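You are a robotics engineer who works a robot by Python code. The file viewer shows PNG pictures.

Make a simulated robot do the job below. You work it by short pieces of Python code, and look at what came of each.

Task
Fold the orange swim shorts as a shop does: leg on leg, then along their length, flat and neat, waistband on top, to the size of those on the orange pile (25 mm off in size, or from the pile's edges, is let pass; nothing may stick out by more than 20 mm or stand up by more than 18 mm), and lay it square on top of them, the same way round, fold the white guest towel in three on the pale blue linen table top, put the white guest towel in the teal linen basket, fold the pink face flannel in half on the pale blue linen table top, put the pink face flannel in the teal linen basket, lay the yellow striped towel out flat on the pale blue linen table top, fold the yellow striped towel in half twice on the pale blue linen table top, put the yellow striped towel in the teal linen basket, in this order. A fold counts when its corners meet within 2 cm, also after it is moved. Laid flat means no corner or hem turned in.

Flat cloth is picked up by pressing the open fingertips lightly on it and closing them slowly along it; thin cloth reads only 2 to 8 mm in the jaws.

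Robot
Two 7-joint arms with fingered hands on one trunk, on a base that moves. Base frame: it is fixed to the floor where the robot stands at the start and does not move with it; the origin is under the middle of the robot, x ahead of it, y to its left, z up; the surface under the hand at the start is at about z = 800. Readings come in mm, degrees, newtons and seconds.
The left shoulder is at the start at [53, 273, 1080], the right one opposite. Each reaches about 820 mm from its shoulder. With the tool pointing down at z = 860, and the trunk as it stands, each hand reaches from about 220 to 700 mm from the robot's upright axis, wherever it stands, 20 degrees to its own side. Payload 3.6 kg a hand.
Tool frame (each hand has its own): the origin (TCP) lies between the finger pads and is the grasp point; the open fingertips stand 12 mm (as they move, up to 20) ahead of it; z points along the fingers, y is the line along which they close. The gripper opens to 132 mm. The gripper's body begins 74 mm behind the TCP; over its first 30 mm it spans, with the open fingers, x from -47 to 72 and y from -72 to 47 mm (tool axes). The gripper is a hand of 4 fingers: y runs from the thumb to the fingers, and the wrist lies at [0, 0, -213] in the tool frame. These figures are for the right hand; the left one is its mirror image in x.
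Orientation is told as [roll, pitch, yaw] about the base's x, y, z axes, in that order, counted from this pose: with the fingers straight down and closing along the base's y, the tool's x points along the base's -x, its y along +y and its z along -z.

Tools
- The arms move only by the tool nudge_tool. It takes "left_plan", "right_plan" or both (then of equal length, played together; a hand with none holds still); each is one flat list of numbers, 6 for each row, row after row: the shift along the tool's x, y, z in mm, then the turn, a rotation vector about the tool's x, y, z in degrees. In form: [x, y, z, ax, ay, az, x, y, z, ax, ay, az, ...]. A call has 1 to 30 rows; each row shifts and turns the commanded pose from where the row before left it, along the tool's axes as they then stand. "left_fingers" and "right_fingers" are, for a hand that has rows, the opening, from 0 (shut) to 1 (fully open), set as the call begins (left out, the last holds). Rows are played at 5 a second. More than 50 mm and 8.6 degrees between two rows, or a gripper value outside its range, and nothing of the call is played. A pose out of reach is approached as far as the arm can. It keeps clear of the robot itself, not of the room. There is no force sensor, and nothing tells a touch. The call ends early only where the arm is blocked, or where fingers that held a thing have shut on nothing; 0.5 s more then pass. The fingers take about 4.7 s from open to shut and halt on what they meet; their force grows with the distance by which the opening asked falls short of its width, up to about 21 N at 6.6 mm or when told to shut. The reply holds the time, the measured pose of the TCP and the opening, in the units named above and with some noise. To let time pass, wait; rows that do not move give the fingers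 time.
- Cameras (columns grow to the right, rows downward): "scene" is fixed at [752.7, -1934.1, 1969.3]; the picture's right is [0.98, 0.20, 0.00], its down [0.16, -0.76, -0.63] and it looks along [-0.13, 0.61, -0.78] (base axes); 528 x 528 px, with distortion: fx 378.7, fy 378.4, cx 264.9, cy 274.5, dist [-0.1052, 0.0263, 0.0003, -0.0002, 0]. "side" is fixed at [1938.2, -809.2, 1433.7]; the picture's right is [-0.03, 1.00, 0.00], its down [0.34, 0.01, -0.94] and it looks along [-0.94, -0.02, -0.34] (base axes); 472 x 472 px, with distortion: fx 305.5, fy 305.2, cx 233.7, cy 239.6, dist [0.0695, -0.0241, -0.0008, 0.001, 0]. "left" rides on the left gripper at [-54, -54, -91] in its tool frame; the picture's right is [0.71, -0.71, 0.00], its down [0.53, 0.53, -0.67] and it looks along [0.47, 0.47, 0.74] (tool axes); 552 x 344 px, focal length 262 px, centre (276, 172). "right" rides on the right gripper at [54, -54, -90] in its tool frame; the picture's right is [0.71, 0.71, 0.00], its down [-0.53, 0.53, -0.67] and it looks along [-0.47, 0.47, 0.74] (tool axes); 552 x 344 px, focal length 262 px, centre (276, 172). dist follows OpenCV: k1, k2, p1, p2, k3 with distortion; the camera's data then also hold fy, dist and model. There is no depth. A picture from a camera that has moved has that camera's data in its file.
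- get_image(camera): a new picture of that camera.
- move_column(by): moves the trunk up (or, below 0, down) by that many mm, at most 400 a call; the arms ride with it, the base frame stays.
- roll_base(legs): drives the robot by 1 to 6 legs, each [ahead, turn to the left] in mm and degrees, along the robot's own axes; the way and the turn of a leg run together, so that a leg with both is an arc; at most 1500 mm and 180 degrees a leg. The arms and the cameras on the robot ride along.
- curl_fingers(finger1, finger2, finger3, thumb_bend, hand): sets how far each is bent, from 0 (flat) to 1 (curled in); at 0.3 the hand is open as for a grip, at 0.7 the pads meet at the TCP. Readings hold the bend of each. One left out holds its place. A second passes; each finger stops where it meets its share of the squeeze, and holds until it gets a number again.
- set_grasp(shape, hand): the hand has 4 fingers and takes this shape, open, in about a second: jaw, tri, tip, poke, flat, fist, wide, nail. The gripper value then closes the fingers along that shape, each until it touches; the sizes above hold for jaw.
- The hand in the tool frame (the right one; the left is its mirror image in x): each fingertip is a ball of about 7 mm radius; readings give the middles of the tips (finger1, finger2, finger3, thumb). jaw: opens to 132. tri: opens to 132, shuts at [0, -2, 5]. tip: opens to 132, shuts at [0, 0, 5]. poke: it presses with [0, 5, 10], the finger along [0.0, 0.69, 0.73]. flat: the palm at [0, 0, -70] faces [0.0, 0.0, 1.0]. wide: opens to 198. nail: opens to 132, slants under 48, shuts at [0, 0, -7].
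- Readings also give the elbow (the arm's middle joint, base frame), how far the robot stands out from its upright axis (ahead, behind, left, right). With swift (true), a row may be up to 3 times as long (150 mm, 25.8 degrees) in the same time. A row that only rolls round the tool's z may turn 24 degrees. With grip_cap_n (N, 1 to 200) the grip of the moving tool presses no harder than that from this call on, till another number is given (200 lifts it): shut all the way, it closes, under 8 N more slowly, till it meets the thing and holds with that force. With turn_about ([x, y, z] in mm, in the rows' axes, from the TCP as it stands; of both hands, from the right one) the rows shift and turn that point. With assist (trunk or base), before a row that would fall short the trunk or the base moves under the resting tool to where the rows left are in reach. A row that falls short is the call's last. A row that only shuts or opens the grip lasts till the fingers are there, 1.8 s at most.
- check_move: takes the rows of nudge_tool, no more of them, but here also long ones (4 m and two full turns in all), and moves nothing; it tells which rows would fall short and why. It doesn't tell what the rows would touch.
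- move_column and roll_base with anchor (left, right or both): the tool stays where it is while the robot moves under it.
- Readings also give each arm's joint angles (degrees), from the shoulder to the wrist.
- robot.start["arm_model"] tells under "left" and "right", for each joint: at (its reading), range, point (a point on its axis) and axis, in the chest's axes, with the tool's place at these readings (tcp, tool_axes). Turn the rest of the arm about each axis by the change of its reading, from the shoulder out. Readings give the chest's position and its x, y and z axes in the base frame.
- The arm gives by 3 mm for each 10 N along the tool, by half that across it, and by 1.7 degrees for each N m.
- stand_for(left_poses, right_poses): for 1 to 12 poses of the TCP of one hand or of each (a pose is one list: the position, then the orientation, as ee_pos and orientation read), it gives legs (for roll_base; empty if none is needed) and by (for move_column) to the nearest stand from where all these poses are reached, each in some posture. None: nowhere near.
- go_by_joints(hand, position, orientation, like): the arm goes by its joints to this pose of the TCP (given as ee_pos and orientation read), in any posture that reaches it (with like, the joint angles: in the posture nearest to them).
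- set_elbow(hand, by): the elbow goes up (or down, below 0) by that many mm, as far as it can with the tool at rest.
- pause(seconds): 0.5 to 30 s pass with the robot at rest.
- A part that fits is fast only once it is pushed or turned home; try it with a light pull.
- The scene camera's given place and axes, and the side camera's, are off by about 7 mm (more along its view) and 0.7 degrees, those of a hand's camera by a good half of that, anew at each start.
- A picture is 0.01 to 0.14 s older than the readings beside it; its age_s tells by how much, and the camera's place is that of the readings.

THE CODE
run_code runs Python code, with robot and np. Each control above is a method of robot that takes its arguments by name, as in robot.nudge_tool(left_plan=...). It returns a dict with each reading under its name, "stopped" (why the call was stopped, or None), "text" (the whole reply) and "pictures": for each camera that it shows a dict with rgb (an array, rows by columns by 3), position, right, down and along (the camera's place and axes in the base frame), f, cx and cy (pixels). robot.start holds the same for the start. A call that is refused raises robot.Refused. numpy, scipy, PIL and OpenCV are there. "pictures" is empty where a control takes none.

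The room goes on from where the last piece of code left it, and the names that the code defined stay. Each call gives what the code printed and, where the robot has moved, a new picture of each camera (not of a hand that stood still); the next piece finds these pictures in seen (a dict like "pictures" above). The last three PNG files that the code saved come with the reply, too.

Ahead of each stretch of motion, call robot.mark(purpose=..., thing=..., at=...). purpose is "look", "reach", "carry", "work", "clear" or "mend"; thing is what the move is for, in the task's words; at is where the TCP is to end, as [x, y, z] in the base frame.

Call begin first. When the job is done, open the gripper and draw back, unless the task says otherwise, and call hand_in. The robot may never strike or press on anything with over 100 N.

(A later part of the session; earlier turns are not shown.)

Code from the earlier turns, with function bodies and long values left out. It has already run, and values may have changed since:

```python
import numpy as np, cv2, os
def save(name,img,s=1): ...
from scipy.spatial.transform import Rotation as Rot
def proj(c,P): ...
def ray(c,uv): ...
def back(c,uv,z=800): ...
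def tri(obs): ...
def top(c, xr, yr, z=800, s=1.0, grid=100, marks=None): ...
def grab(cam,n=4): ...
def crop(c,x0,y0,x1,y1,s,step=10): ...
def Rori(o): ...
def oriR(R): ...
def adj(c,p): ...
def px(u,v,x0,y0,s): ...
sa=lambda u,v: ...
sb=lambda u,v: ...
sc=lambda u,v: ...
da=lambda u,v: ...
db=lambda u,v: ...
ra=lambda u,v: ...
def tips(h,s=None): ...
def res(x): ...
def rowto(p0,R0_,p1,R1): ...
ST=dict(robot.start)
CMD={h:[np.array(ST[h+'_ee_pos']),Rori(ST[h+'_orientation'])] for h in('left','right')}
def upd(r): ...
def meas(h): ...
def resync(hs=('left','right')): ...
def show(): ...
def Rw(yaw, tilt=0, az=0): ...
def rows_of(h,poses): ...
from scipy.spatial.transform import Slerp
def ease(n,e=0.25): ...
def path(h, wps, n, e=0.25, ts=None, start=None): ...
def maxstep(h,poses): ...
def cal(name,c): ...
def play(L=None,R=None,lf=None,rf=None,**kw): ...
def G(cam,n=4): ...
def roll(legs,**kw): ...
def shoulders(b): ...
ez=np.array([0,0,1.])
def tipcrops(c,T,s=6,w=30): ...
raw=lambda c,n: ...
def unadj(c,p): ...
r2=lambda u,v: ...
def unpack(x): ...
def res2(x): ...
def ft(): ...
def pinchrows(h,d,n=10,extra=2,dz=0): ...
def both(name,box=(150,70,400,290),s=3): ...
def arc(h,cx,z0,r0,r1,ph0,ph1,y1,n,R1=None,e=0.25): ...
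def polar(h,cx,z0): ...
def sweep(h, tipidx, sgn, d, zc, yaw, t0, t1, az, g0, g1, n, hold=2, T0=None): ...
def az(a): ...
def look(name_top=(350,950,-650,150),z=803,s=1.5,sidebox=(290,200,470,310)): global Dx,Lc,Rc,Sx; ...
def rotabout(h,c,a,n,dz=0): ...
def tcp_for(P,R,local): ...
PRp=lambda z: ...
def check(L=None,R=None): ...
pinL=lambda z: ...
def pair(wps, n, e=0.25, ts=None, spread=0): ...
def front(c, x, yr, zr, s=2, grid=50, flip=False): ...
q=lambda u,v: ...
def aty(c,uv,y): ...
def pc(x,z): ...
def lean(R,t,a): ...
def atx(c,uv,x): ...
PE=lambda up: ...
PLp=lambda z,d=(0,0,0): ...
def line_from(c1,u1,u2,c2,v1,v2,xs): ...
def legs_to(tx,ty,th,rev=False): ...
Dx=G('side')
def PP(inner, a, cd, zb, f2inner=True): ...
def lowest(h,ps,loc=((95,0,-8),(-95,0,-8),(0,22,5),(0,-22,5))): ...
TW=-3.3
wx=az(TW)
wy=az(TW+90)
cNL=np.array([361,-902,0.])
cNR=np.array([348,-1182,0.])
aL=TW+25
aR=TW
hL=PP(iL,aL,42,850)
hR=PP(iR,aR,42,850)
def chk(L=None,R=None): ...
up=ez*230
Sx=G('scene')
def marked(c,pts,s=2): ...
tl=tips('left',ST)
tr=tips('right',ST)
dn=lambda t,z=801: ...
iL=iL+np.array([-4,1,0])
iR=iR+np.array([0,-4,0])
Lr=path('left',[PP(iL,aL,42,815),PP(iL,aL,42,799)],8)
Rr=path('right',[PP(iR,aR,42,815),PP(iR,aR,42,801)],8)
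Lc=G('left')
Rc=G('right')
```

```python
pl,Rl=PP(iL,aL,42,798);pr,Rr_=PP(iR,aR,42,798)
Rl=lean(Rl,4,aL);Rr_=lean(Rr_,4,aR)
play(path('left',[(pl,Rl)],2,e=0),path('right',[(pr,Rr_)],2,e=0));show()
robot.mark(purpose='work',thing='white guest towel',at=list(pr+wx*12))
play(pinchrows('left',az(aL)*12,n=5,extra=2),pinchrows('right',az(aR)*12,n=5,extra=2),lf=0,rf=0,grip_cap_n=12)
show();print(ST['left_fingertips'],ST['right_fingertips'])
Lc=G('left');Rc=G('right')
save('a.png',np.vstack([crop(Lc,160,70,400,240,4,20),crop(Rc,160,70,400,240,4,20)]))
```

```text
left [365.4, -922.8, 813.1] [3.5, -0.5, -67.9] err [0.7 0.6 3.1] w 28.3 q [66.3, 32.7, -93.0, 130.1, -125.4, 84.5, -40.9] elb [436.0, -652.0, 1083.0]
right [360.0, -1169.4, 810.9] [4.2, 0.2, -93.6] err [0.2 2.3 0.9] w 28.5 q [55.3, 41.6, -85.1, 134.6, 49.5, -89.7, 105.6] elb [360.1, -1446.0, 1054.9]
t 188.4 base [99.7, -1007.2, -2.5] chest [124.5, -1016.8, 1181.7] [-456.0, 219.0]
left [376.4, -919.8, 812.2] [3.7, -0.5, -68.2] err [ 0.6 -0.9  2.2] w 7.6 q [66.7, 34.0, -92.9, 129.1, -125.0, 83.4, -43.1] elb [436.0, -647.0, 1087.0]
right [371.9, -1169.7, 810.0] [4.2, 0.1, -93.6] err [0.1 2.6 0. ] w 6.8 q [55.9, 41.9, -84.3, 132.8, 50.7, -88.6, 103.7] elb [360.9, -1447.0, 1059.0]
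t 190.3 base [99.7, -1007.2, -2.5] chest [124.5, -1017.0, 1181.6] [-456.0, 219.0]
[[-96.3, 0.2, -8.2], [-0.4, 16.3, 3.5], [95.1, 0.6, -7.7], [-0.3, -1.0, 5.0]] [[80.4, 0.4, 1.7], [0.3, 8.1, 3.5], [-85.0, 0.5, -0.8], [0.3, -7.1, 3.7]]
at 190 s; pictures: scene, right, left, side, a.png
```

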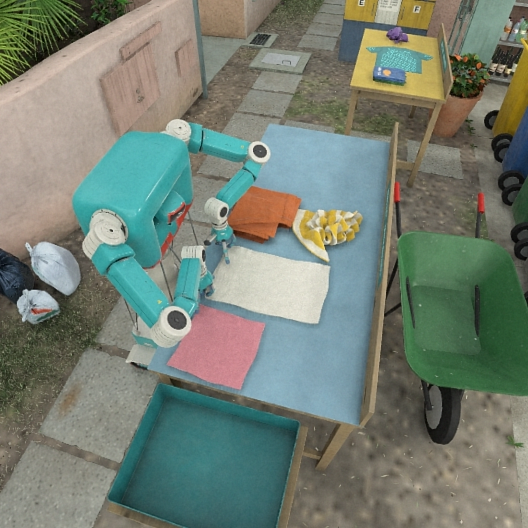

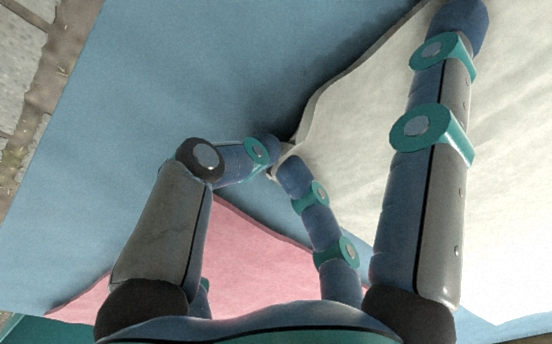

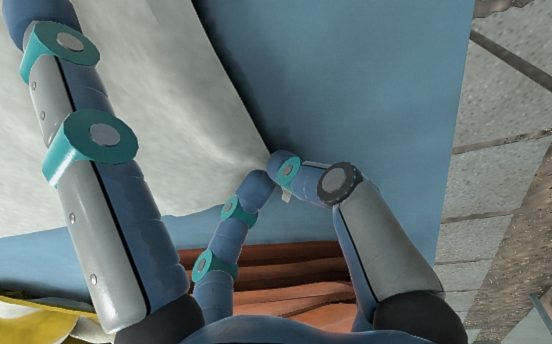

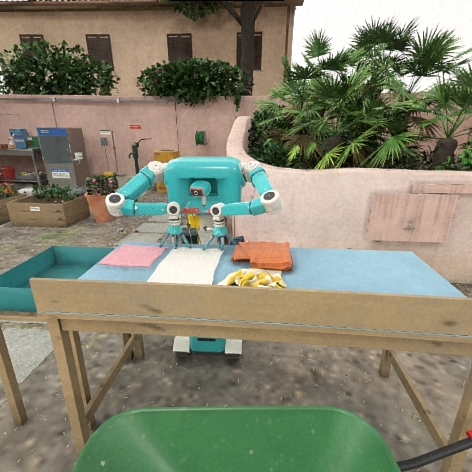

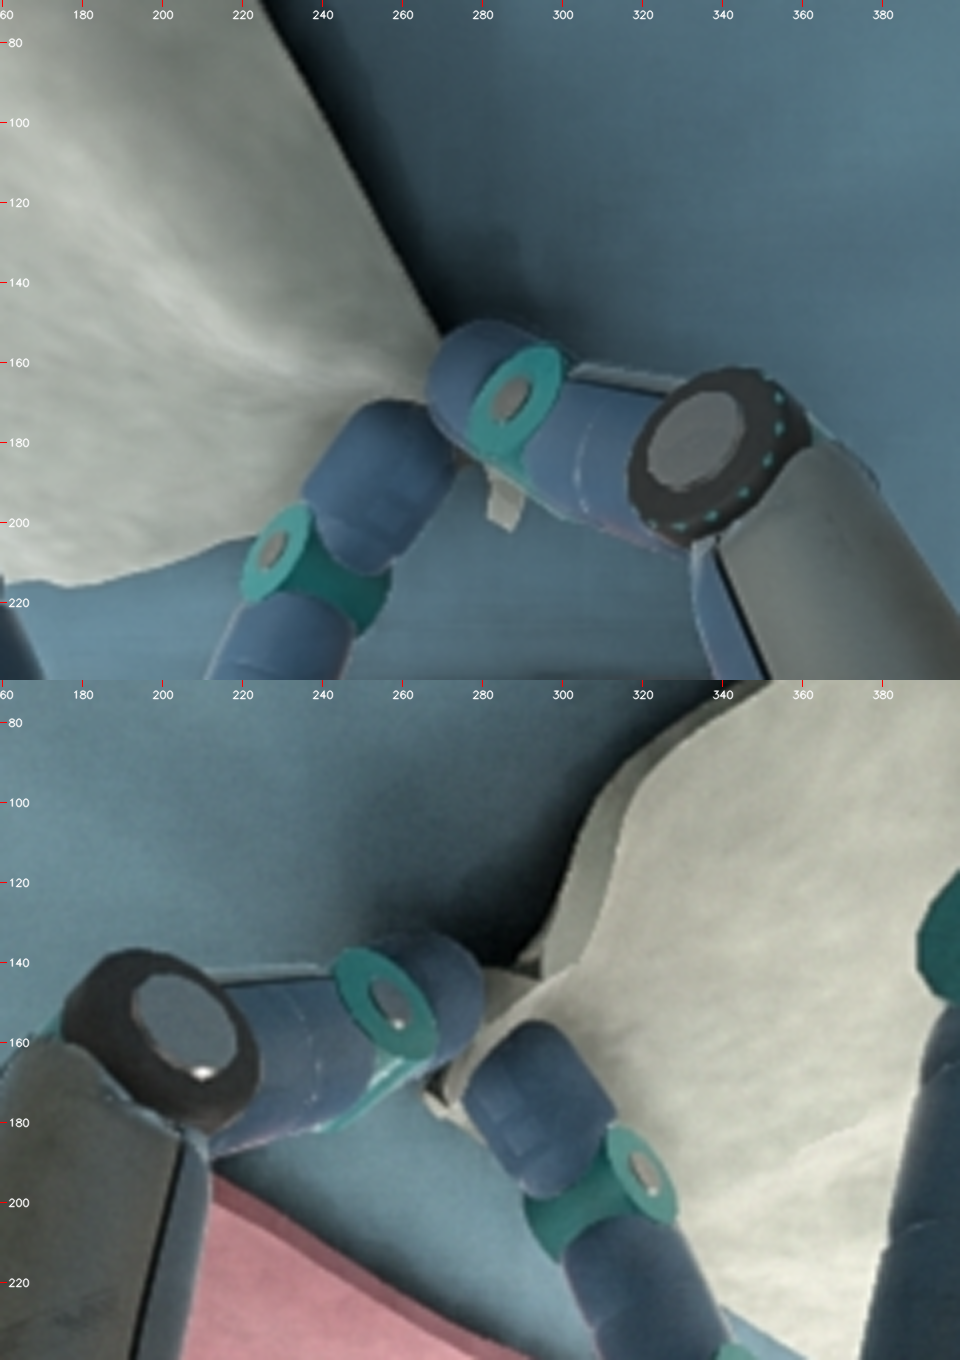

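```python
pl=CMD['left'][0].copy();pr=CMD['right'][0].copy()
robot.mark(purpose='work',thing='white guest towel',at=list(pr+ez*200-wx*12))
RL0=Rw(TW-90);RR0=Rw(TW-90)
Lr=path('left',[(pl+ez*45+wx*2+wy*2,CMD['left'][1]),(pl+ez*200-wx*8+wy*3,lean(Rw(TW-90+5),4,TW))],14)
Rr=path('right',[(pr+ez*45,CMD['right'][1]),(pr+ez*200-wx*12,lean(RR0,4,TW))],14)
if check(Lr,Rr):
    play(Lr,Rr);show()
    Lc=G('left');Rc=G('right');Sx=G('scene');Dx=G('side')
    save('a.png',np.vstack([crop(Lc,0,0,552,344,2,20),crop(Rc,0,0,552,344,2,20)]))
    save('b.png',top(Sx,(250,900),(-1300,-800),z=801,s=1.6,grid=50));save('c.png',crop(Dx,120,170,270,300,6))
```

```text
left n 14 max step 16.6 2.1
right n 14 max step 16.6 0.0
every row is in reach
STOPPED: stopped in row 14 (left hand): the held thing left the tool; the commanded pose is now the measured one
t: 194.2
left_ee_pos: [370.1, -911.9, 1008.0]
left_orientation: [4.0, -0.5, -88.0]
left_gripper_width: 0.0
left_shape: tip
left_bend: [0.06, 0.68, 0.05, 0.7]
left_fingertips: [[-96.3, 0.2, -8.2], [1.0, 8.3, 5.3], [96.6, 0.2, -10.3], [-0.3, -2.6, 5.1]]
left_joint angles: [88.5, 43.5, -69.1, 143.5, -88.4, 90.3, -57.3]
left_elbow: [451.7, -637.0, 1228.1]
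right_ee_pos: [361.1, -1170.0, 1007.7]
right_orientation: [3.9, -0.1, -93.3]
right_gripper_width: 6.3
right_shape: tip
right_bend: [0.2, 0.7, 0.17, 0.68]
right_fingertips: [[80.4, 0.4, 1.7], [0.3, 8.1, 3.5], [-85.2, 0.4, -0.5], [0.3, -7.1, 3.7]]
right_joint angles: [79.6, 46.3, -60.8, 145.8, 92.0, -98.7, 115.3]
right_elbow: [404.1, -1433.0, 1191.9]
left joints allow a turn about the tool's z of: [110.0, -230.0]
right joints allow a turn about the tool's z of: [60.0, -280.0]
trunk travel left (down, up): [-455.0, 220.0]
robot x, y, heading: [99.7, -1007.2, -2.5]
stands out: [430.0, 260.0, 440.0, 490.0]
chest position: [125.9, -1016.5, 1180.6]
chest axes: [[0.9981, -0.0465, -0.0407], [0.0468, 0.9989, 0.0078], [0.0403, -0.0097, 0.9991]]
stopped in row 14 (left hand): the held thing left the tool; the commanded pose is now the measured one
Traceback (most recent call last):
  File "code74", line 7, in <module>
    play(Lr,Rr);show()
    ~~~~^^^^^^^
  File "code8", line 77, in play
    print(r['text']);resync();raise RuntimeError('stopped')
                              ^^^^^^^^^^^^^^^^^^^^^^^^^^^^^
RuntimeError: stopped
at 194 s; pictures: scene, right, left, side
```

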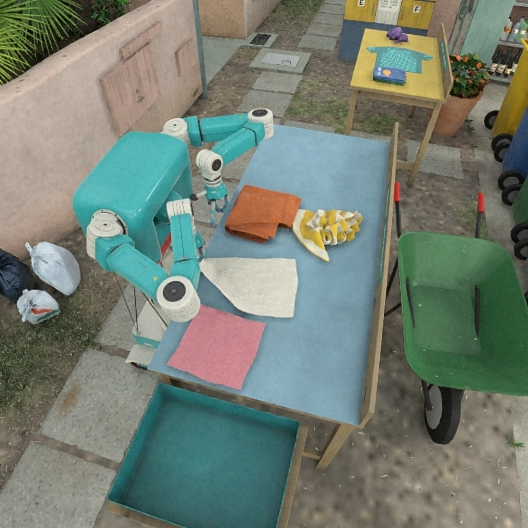

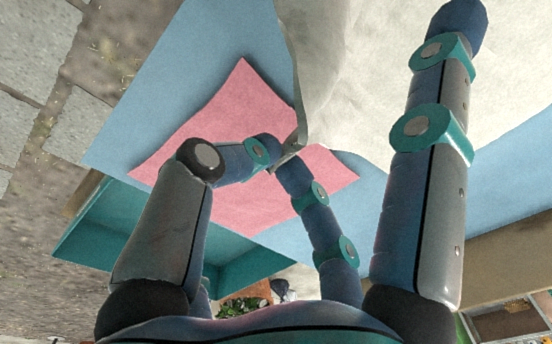

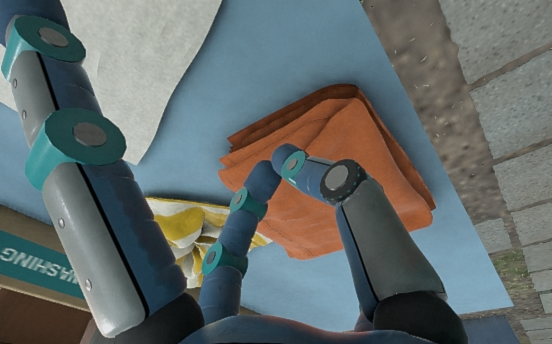

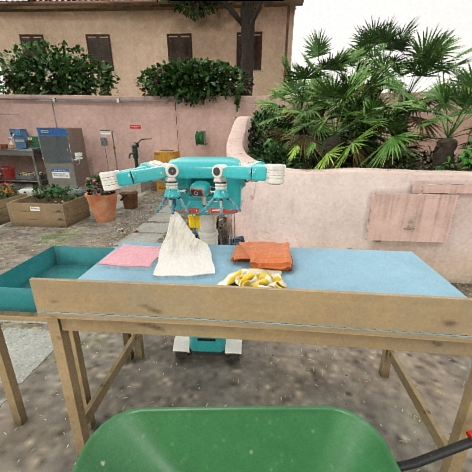

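```python
Lc=G('left');Rc=G('right');Sx=G('scene');Dx=G('side')
save('a.png',np.vstack([crop(Lc,0,0,552,344,2,20),crop(Rc,0,0,552,344,2,20)]))
save('b.png',top(Sx,(250,900),(-1300,-800),z=801,s=1.6,grid=50));save('c.png',crop(Dx,130,180,260,290,8))
```

```text
at 195 s; pictures: a.png, b.png, c.png
```

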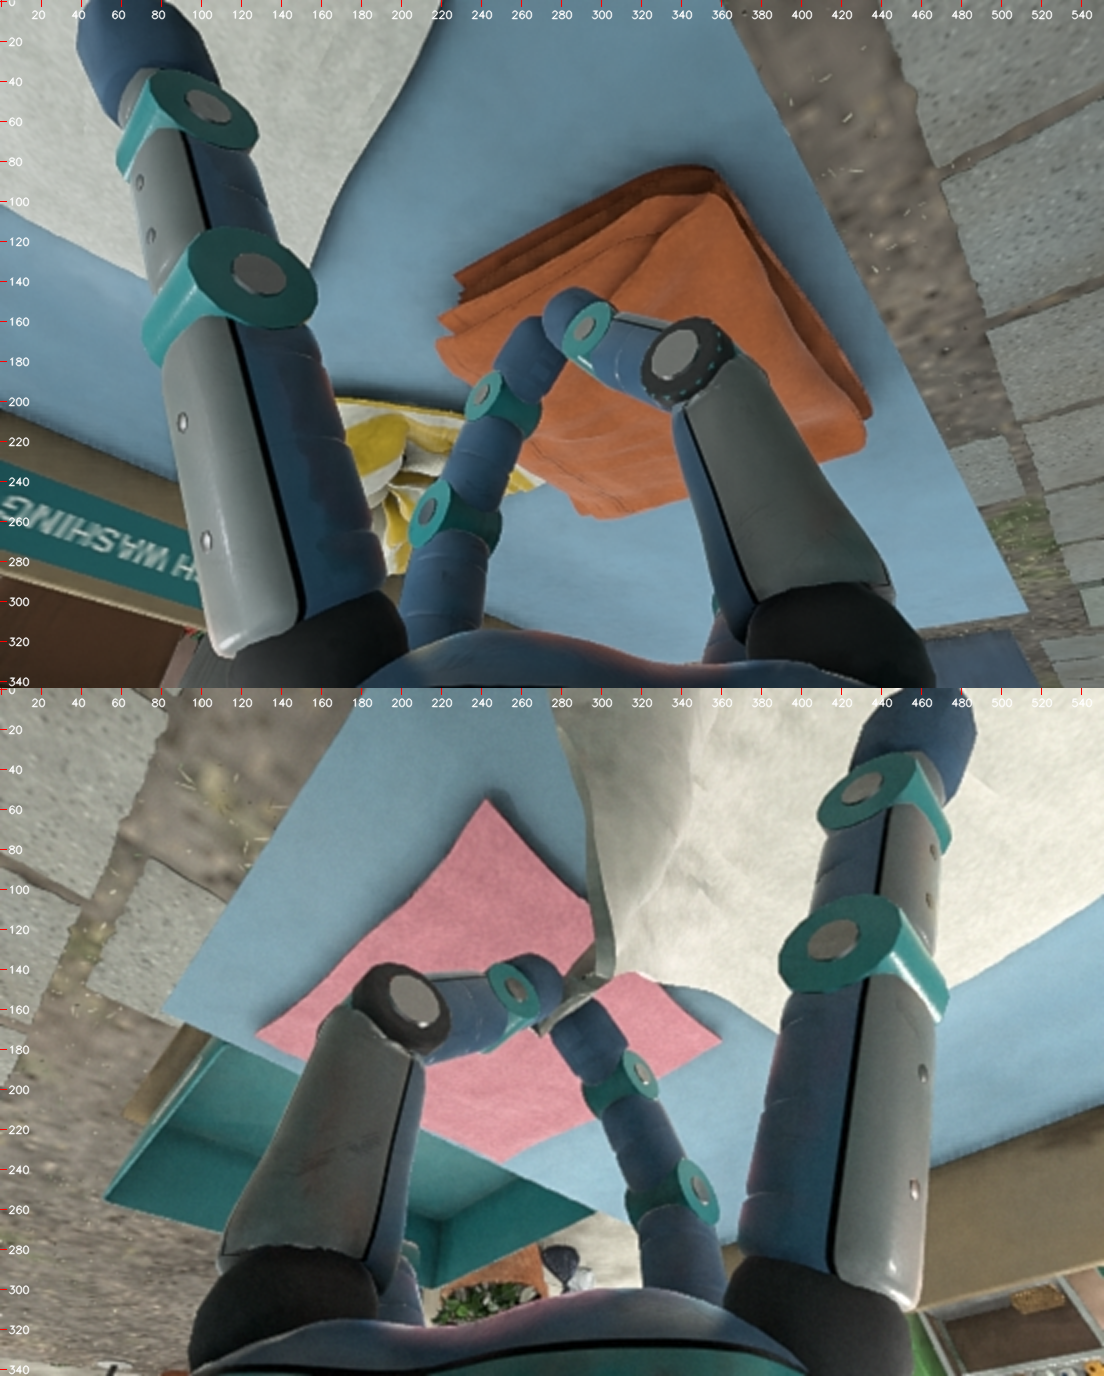

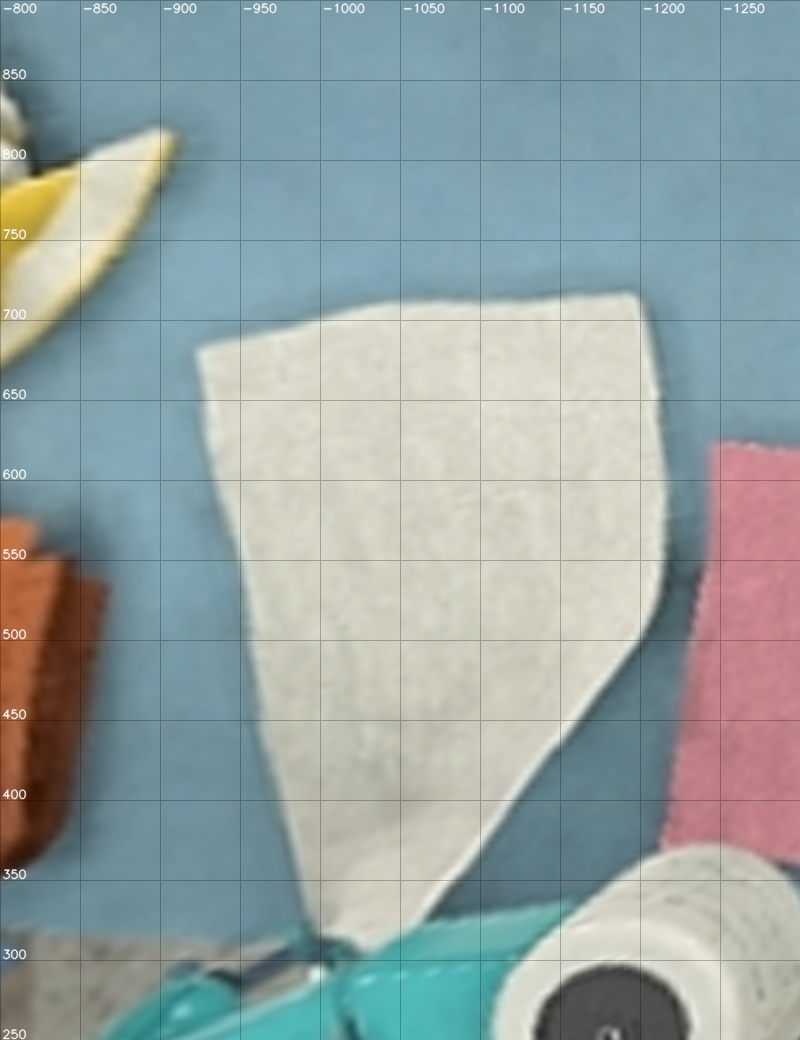

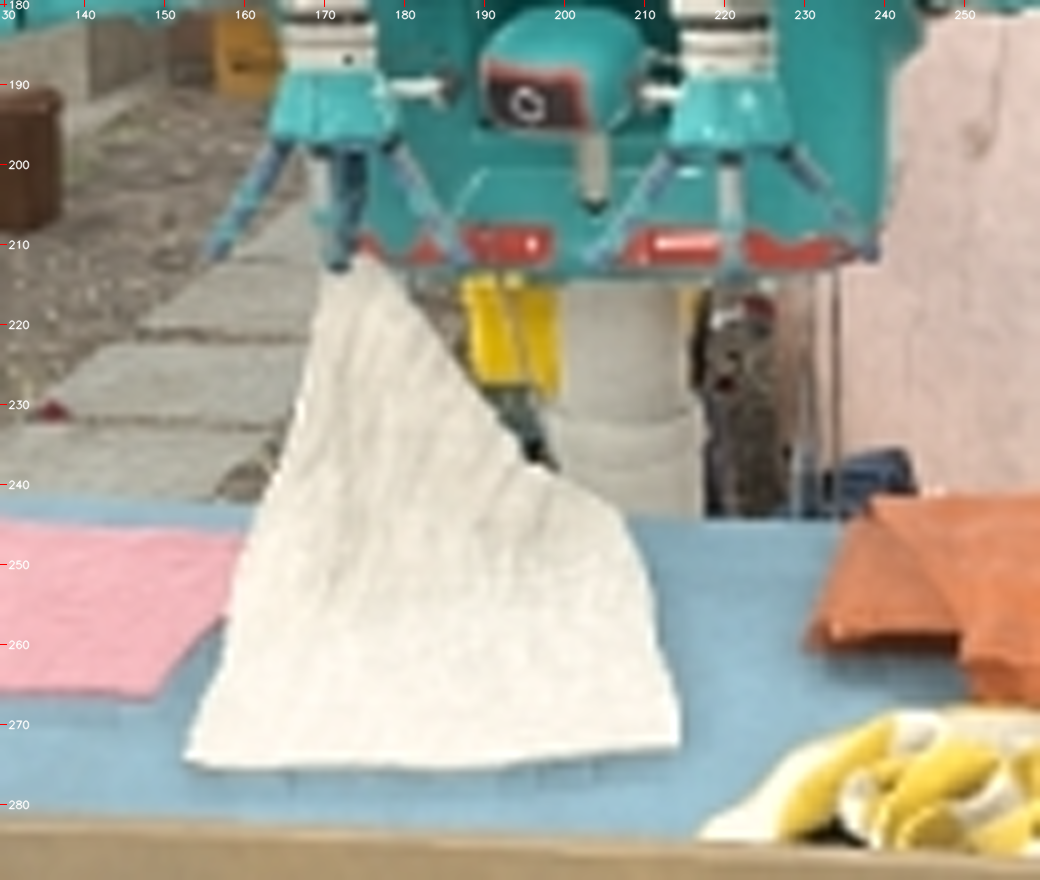

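```python
P0=meas('right')[0]
n1=np.cross(*ray(Rc,[(292,50),(277,2)]))
for uv in[(178,213),(186,224),(192,233),(196,237.5),(201,240),(207,244),(209,251)]:
    d=ray(Dx,uv)[0];p=np.array(Dx['position']);t=n1@(np.array(Rc['position'])-p)/(n1@d);X=p+t*d
    print(uv,X.round(0),round(np.linalg.norm(X-P0)),[(p+d*(x-p[0])/d[0]).round(0).tolist() for x in(230,270,310)])
save('a.png',crop(Sx,150,210,260,320,9));save('b.png',crop(Dx,165,205,225,265,16,5))
```

```text
(178, 213) [  356. -1145.   992.] 30 [[230.0, -1172.0, 957.0], [270.0, -1164.0, 968.0], [310.0, -1155.0, 979.0]]
(186, 224) [  298. -1117.   912.] 126 [[230.0, -1129.0, 890.0], [270.0, -1122.0, 903.0], [310.0, -1114.0, 916.0]]
(192, 233) [  251. -1093.   842.] 213 [[230.0, -1097.0, 835.0], [270.0, -1090.0, 849.0], [310.0, -1083.0, 863.0]]
(196, 237.5) [  217. -1076.   802.] 268 [[230.0, -1074.0, 807.0], [270.0, -1068.0, 821.0], [310.0, -1062.0, 836.0]]
(201, 240) [  172. -1053.   769.] 326 [[230.0, -1045.0, 791.0], [270.0, -1039.0, 806.0], [310.0, -1034.0, 821.0]]
(207, 244) [  114. -1023.   720.] 407 [[230.0, -1009.0, 766.0], [270.0, -1005.0, 781.0], [310.0, -1000.0, 797.0]]
(209, 251) [   93. -1014.   663.] 464 [[230.0, -999.0, 720.0], [270.0, -994.0, 737.0], [310.0, -990.0, 754.0]]
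at 195 s; pictures: a.png, b.png
```

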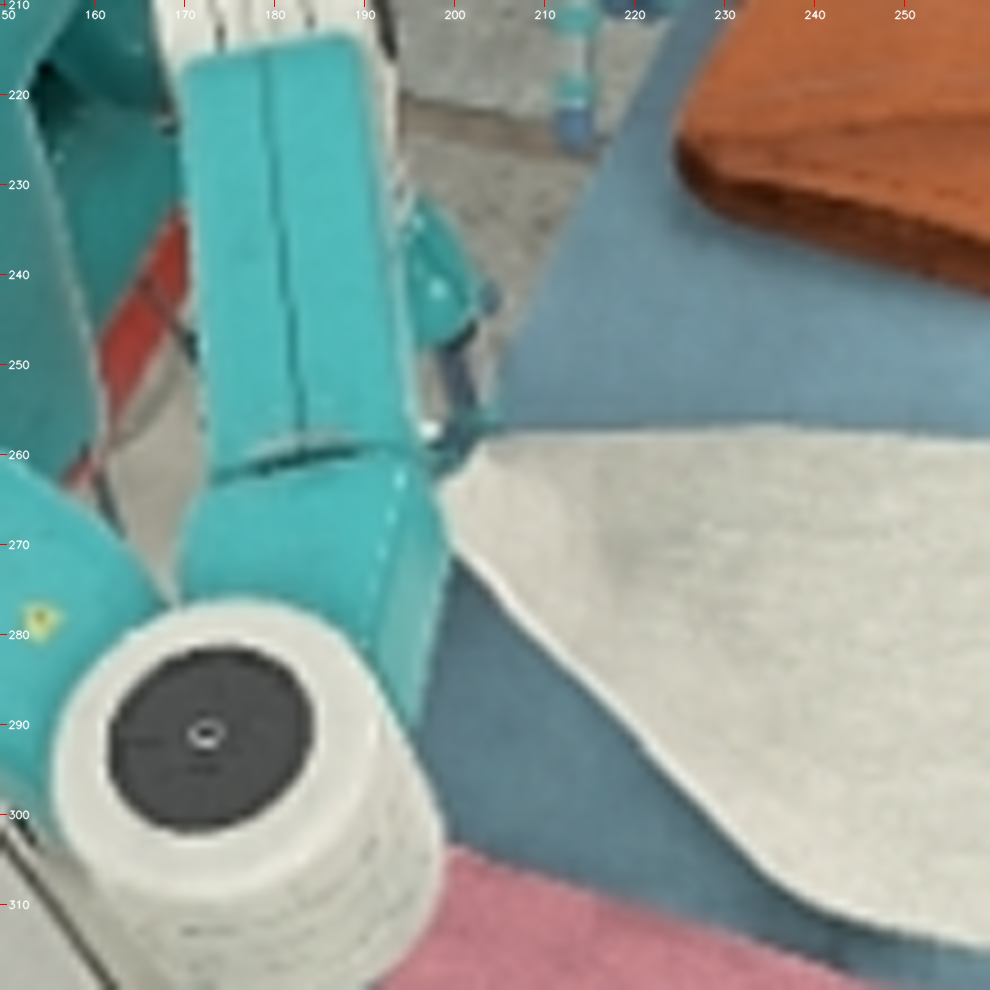

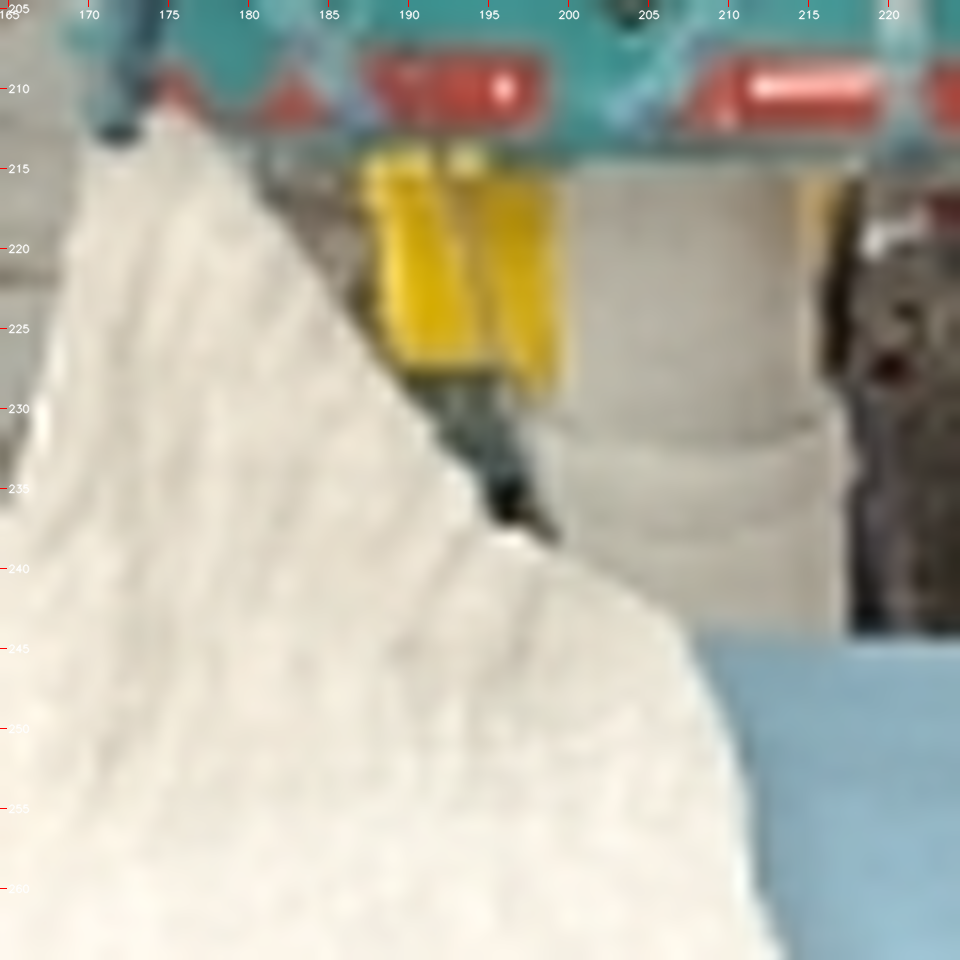

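```python
robot.mark(purpose='mend',thing='white guest towel',at=[235,-1060,810])
r=roll([[-150,0]],anchor='right');show()
Lc=G('left');Rc=G('right');Sx=G('scene');Dx=G('side')
save('a.png',crop(Sx,130,200,260,320,8));save('b.png',crop(Dx,165,205,225,265,16,5))
```

```text
STOPPED: stopped in leg 1: the held thing left the tool; the commanded pose is now the measured one
left [373.8, -907.9, 1006.5] [4.0, -0.5, -88.0] err [0. 0. 0.] w 0.6 q [87.9, 44.7, -69.2, 143.5, -88.7, 90.2, -58.5] elb [449.9, -630.9, 1227.1]
right [364.2, -1175.2, 1007.5] [3.9, 0.0, -93.4] err [0. 0. 0.] w 6.3 q [79.0, 47.7, -60.4, 145.8, 92.0, -98.5, 113.9] elb [399.8, -1441.0, 1192.0]
t 196.6 base [99.7, -1007.2, -2.5] chest [125.9, -1016.5, 1180.6] [-455.0, 220.0]
at 197 s; pictures: scene, right, left, side, a.png, b.png
```

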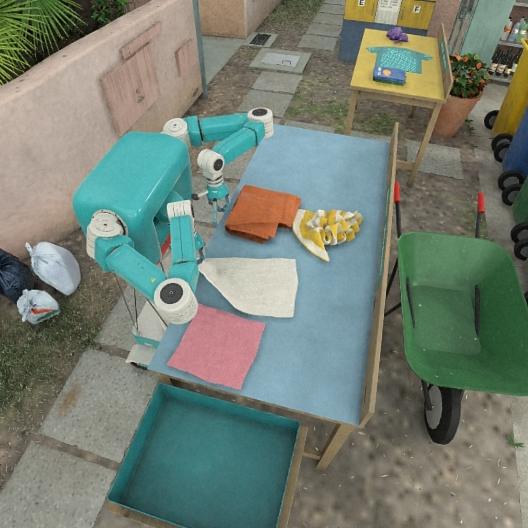

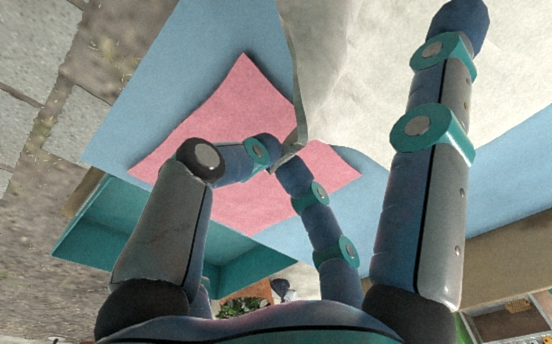

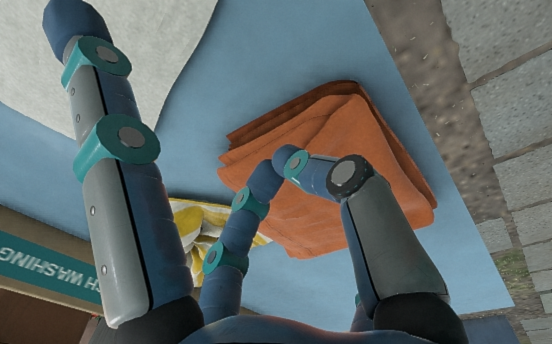

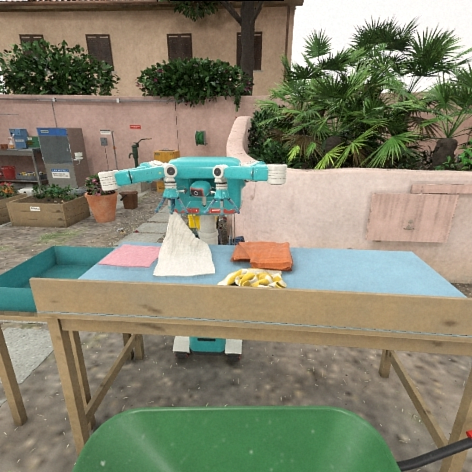

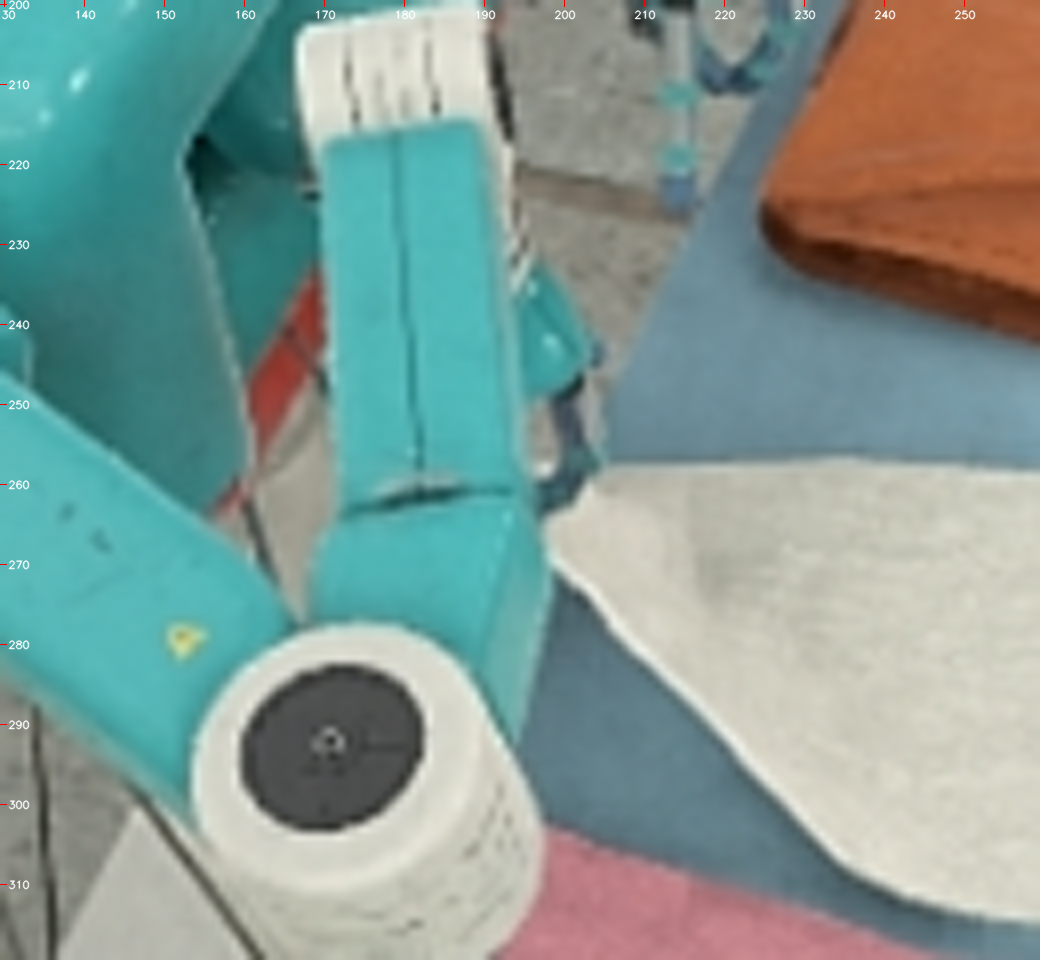

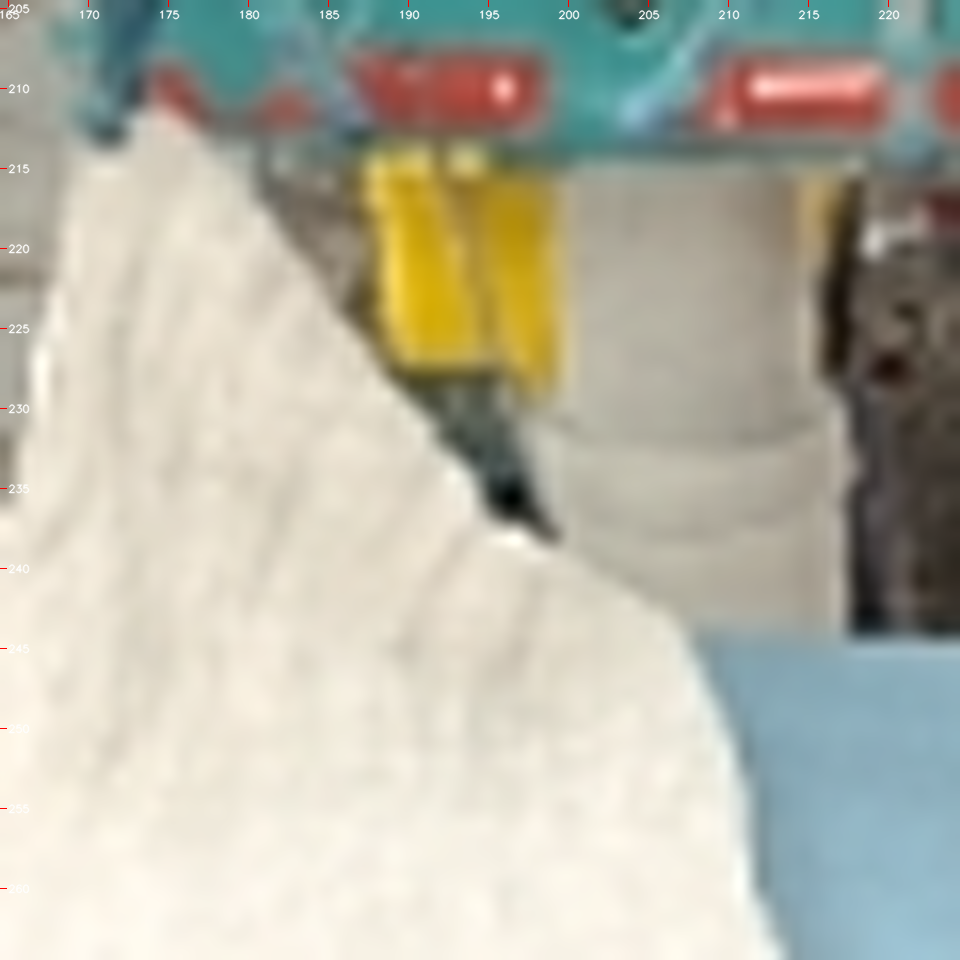

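```python
RA=Rw(-92,45,-92)
Lr=path('left',[(np.array([410,-905,950.]),RA)],8)
if check(Lr):
    play(Lr,None,lf=40/132)
    r=roll([[-150,0]],anchor='right');show()
Lc=G('left');Rc=G('right');Sx=G('scene');Dx=G('side')
save('a.png',crop(Sx,130,200,260,320,8));save('b.png',crop(Dx,165,205,225,265,16,5));save('c.png',crop(Lc,0,0,552,344,2,20))
```

```text
left n 8 max step 9.6 6.4
every row is in reach
left [256.3, -898.7, 950.8] [0.1, -44.8, -92.3] err [0. 0. 0.] w 41.1 q [49.2, 70.9, -62.6, 137.2, -93.8, 41.2, -110.4] elb [172.8, -466.1, 1134.1]
right [360.0, -1175.0, 1007.4] [4.1, -0.2, -93.7] err [0. 0. 0.] w 6.3 q [77.8, 48.0, -61.9, 112.5, 86.0, -96.6, 79.9] elb [245.1, -1437.0, 1185.0]
t 202.7 base [-57.1, -1000.9, -2.7] chest [-45.8, -1006.5, 1182.5] [-455.0, 220.0]
at 203 s; pictures: scene, right, left, side, a.png, b.png, c.png
```

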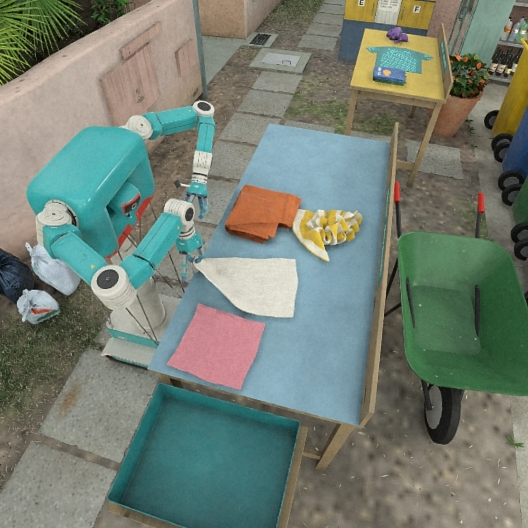

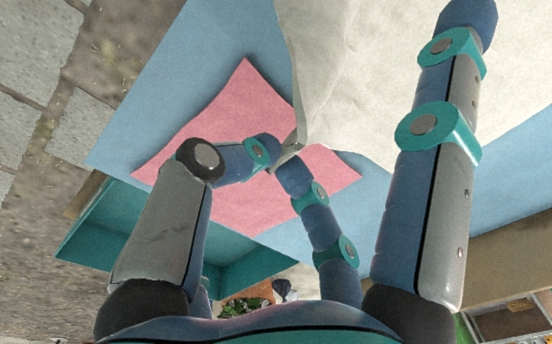

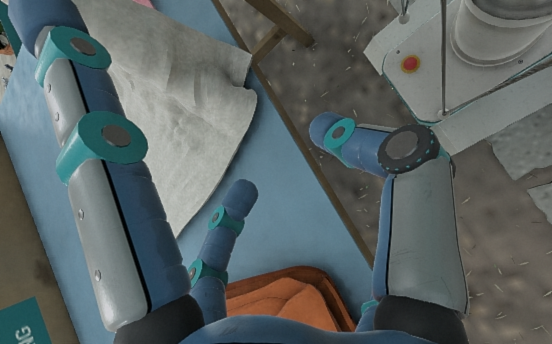

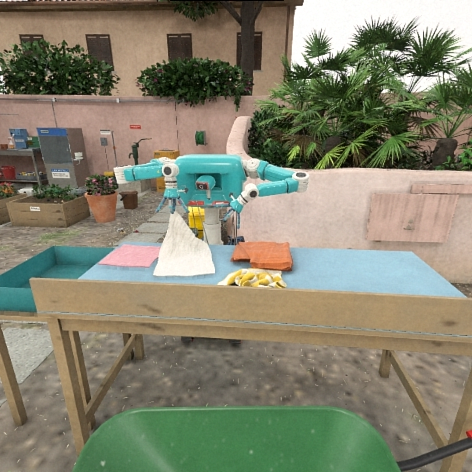

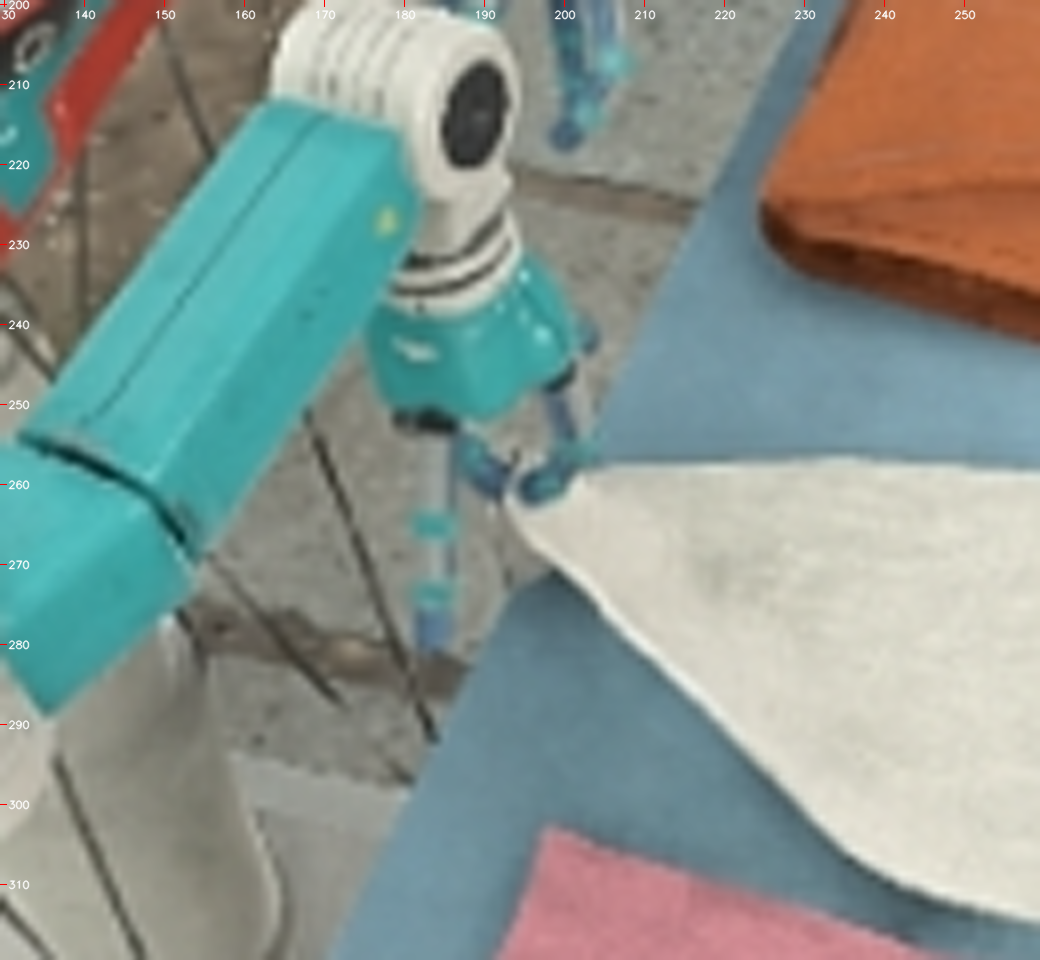

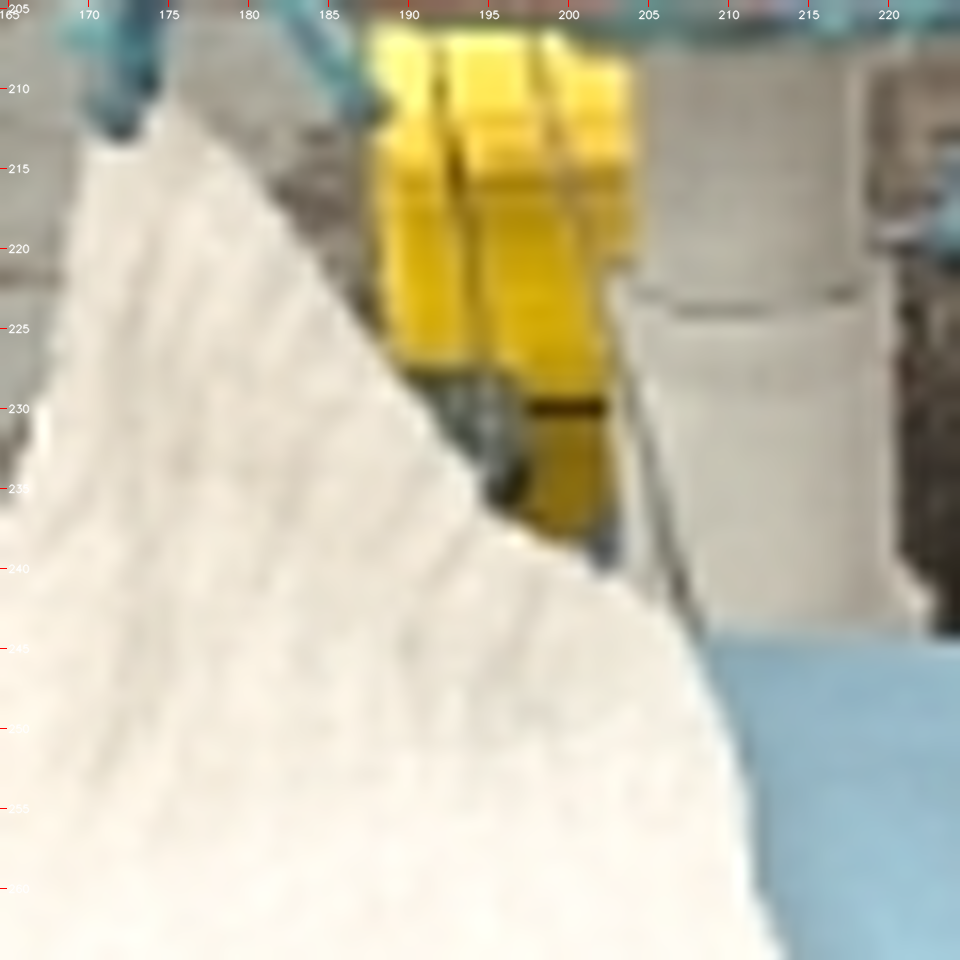

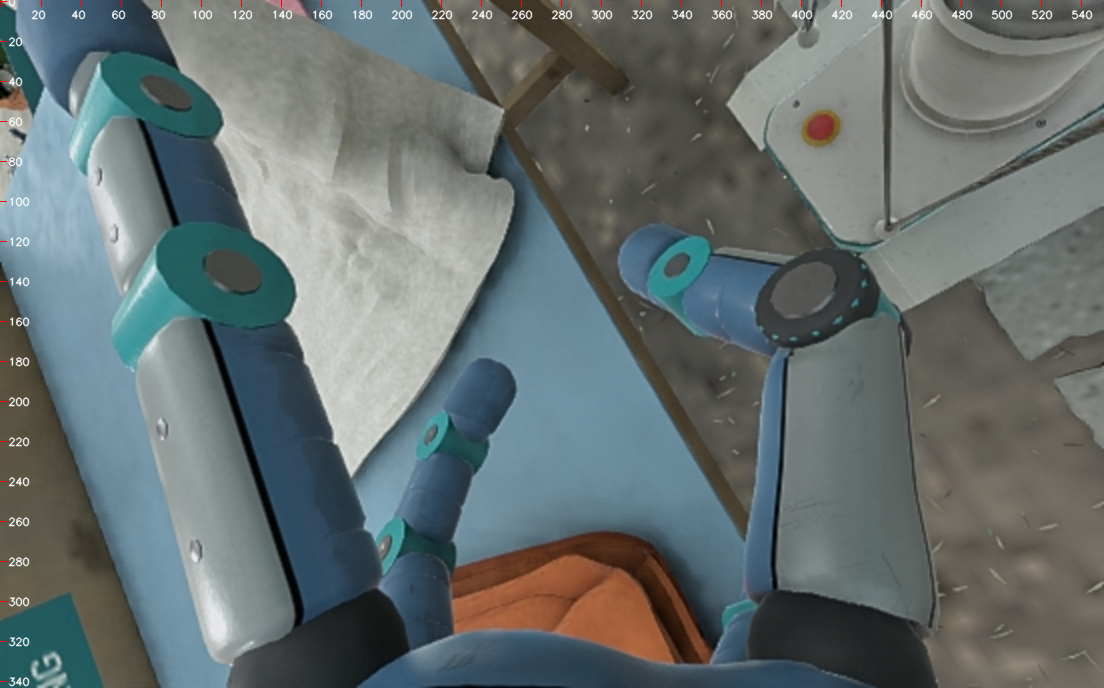

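```python
save('a.png',crop(Lc,150,10,290,150,8,10))
for uv in[(251,54),(243,86),(255,92),(232,84),(250,125),(200,32)]:
    d=ray(Lc,uv)[0];p=np.array(Lc['position'])
    print(uv,[(p+d*(z-p[2])/d[2]).round(0).tolist() for z in(800,815,830,845)],[proj(Dx,p+d*(z-p[2])/d[2]).round(1).tolist() for z in(800,815,830,845)])
print(Lc['position'])
save('b.png',top(Lc,(260,480),(-1180,-900),z=801,s=4,grid=20))
```

```text
(251, 54) [[284.0, -1060.0, 800.0], [279.0, -1049.0, 815.0], [274.0, -1038.0, 830.0], [270.0, -1027.0, 845.0]] [[197.2, 241.8], [199.1, 239.1], [201.0, 236.4], [202.9, 233.7]]
(243, 86) [[314.0, -1040.0, 800.0], [308.0, -1030.0, 815.0], [301.0, -1021.0, 830.0], [294.0, -1011.0, 845.0]] [[199.9, 243.7], [201.7, 240.9], [203.4, 238.0], [205.2, 235.2]]
(255, 92) [[306.0, -1023.0, 800.0], [300.0, -1015.0, 815.0], [294.0, -1006.0, 830.0], [288.0, -997.0, 845.0]] [[203.0, 243.2], [204.6, 240.4], [206.2, 237.6], [207.7, 234.8]]
(232, 84) [[325.0, -1053.0, 800.0], [317.0, -1043.0, 815.0], [310.0, -1032.0, 830.0], [303.0, -1021.0, 845.0]] [[197.4, 244.3], [199.3, 241.4], [201.2, 238.6], [203.1, 235.7]]
(250, 125) [[334.0, -999.0, 800.0], [327.0, -991.0, 815.0], [319.0, -984.0, 830.0], [311.0, -977.0, 845.0]] [[206.7, 245.1], [208.1, 242.1], [209.5, 239.2], [210.8, 236.2]]
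(200, 32) [[322.0, -1137.0, 800.0], [315.0, -1122.0, 815.0], [308.0, -1106.0, 830.0], [301.0, -1091.0, 845.0]] [[182.7, 244.0], [185.5, 241.1], [188.3, 238.3], [191.1, 235.4]]
[ 201.9 -874.2 1054.2]
at 203 s; pictures: a.png, b.png
```

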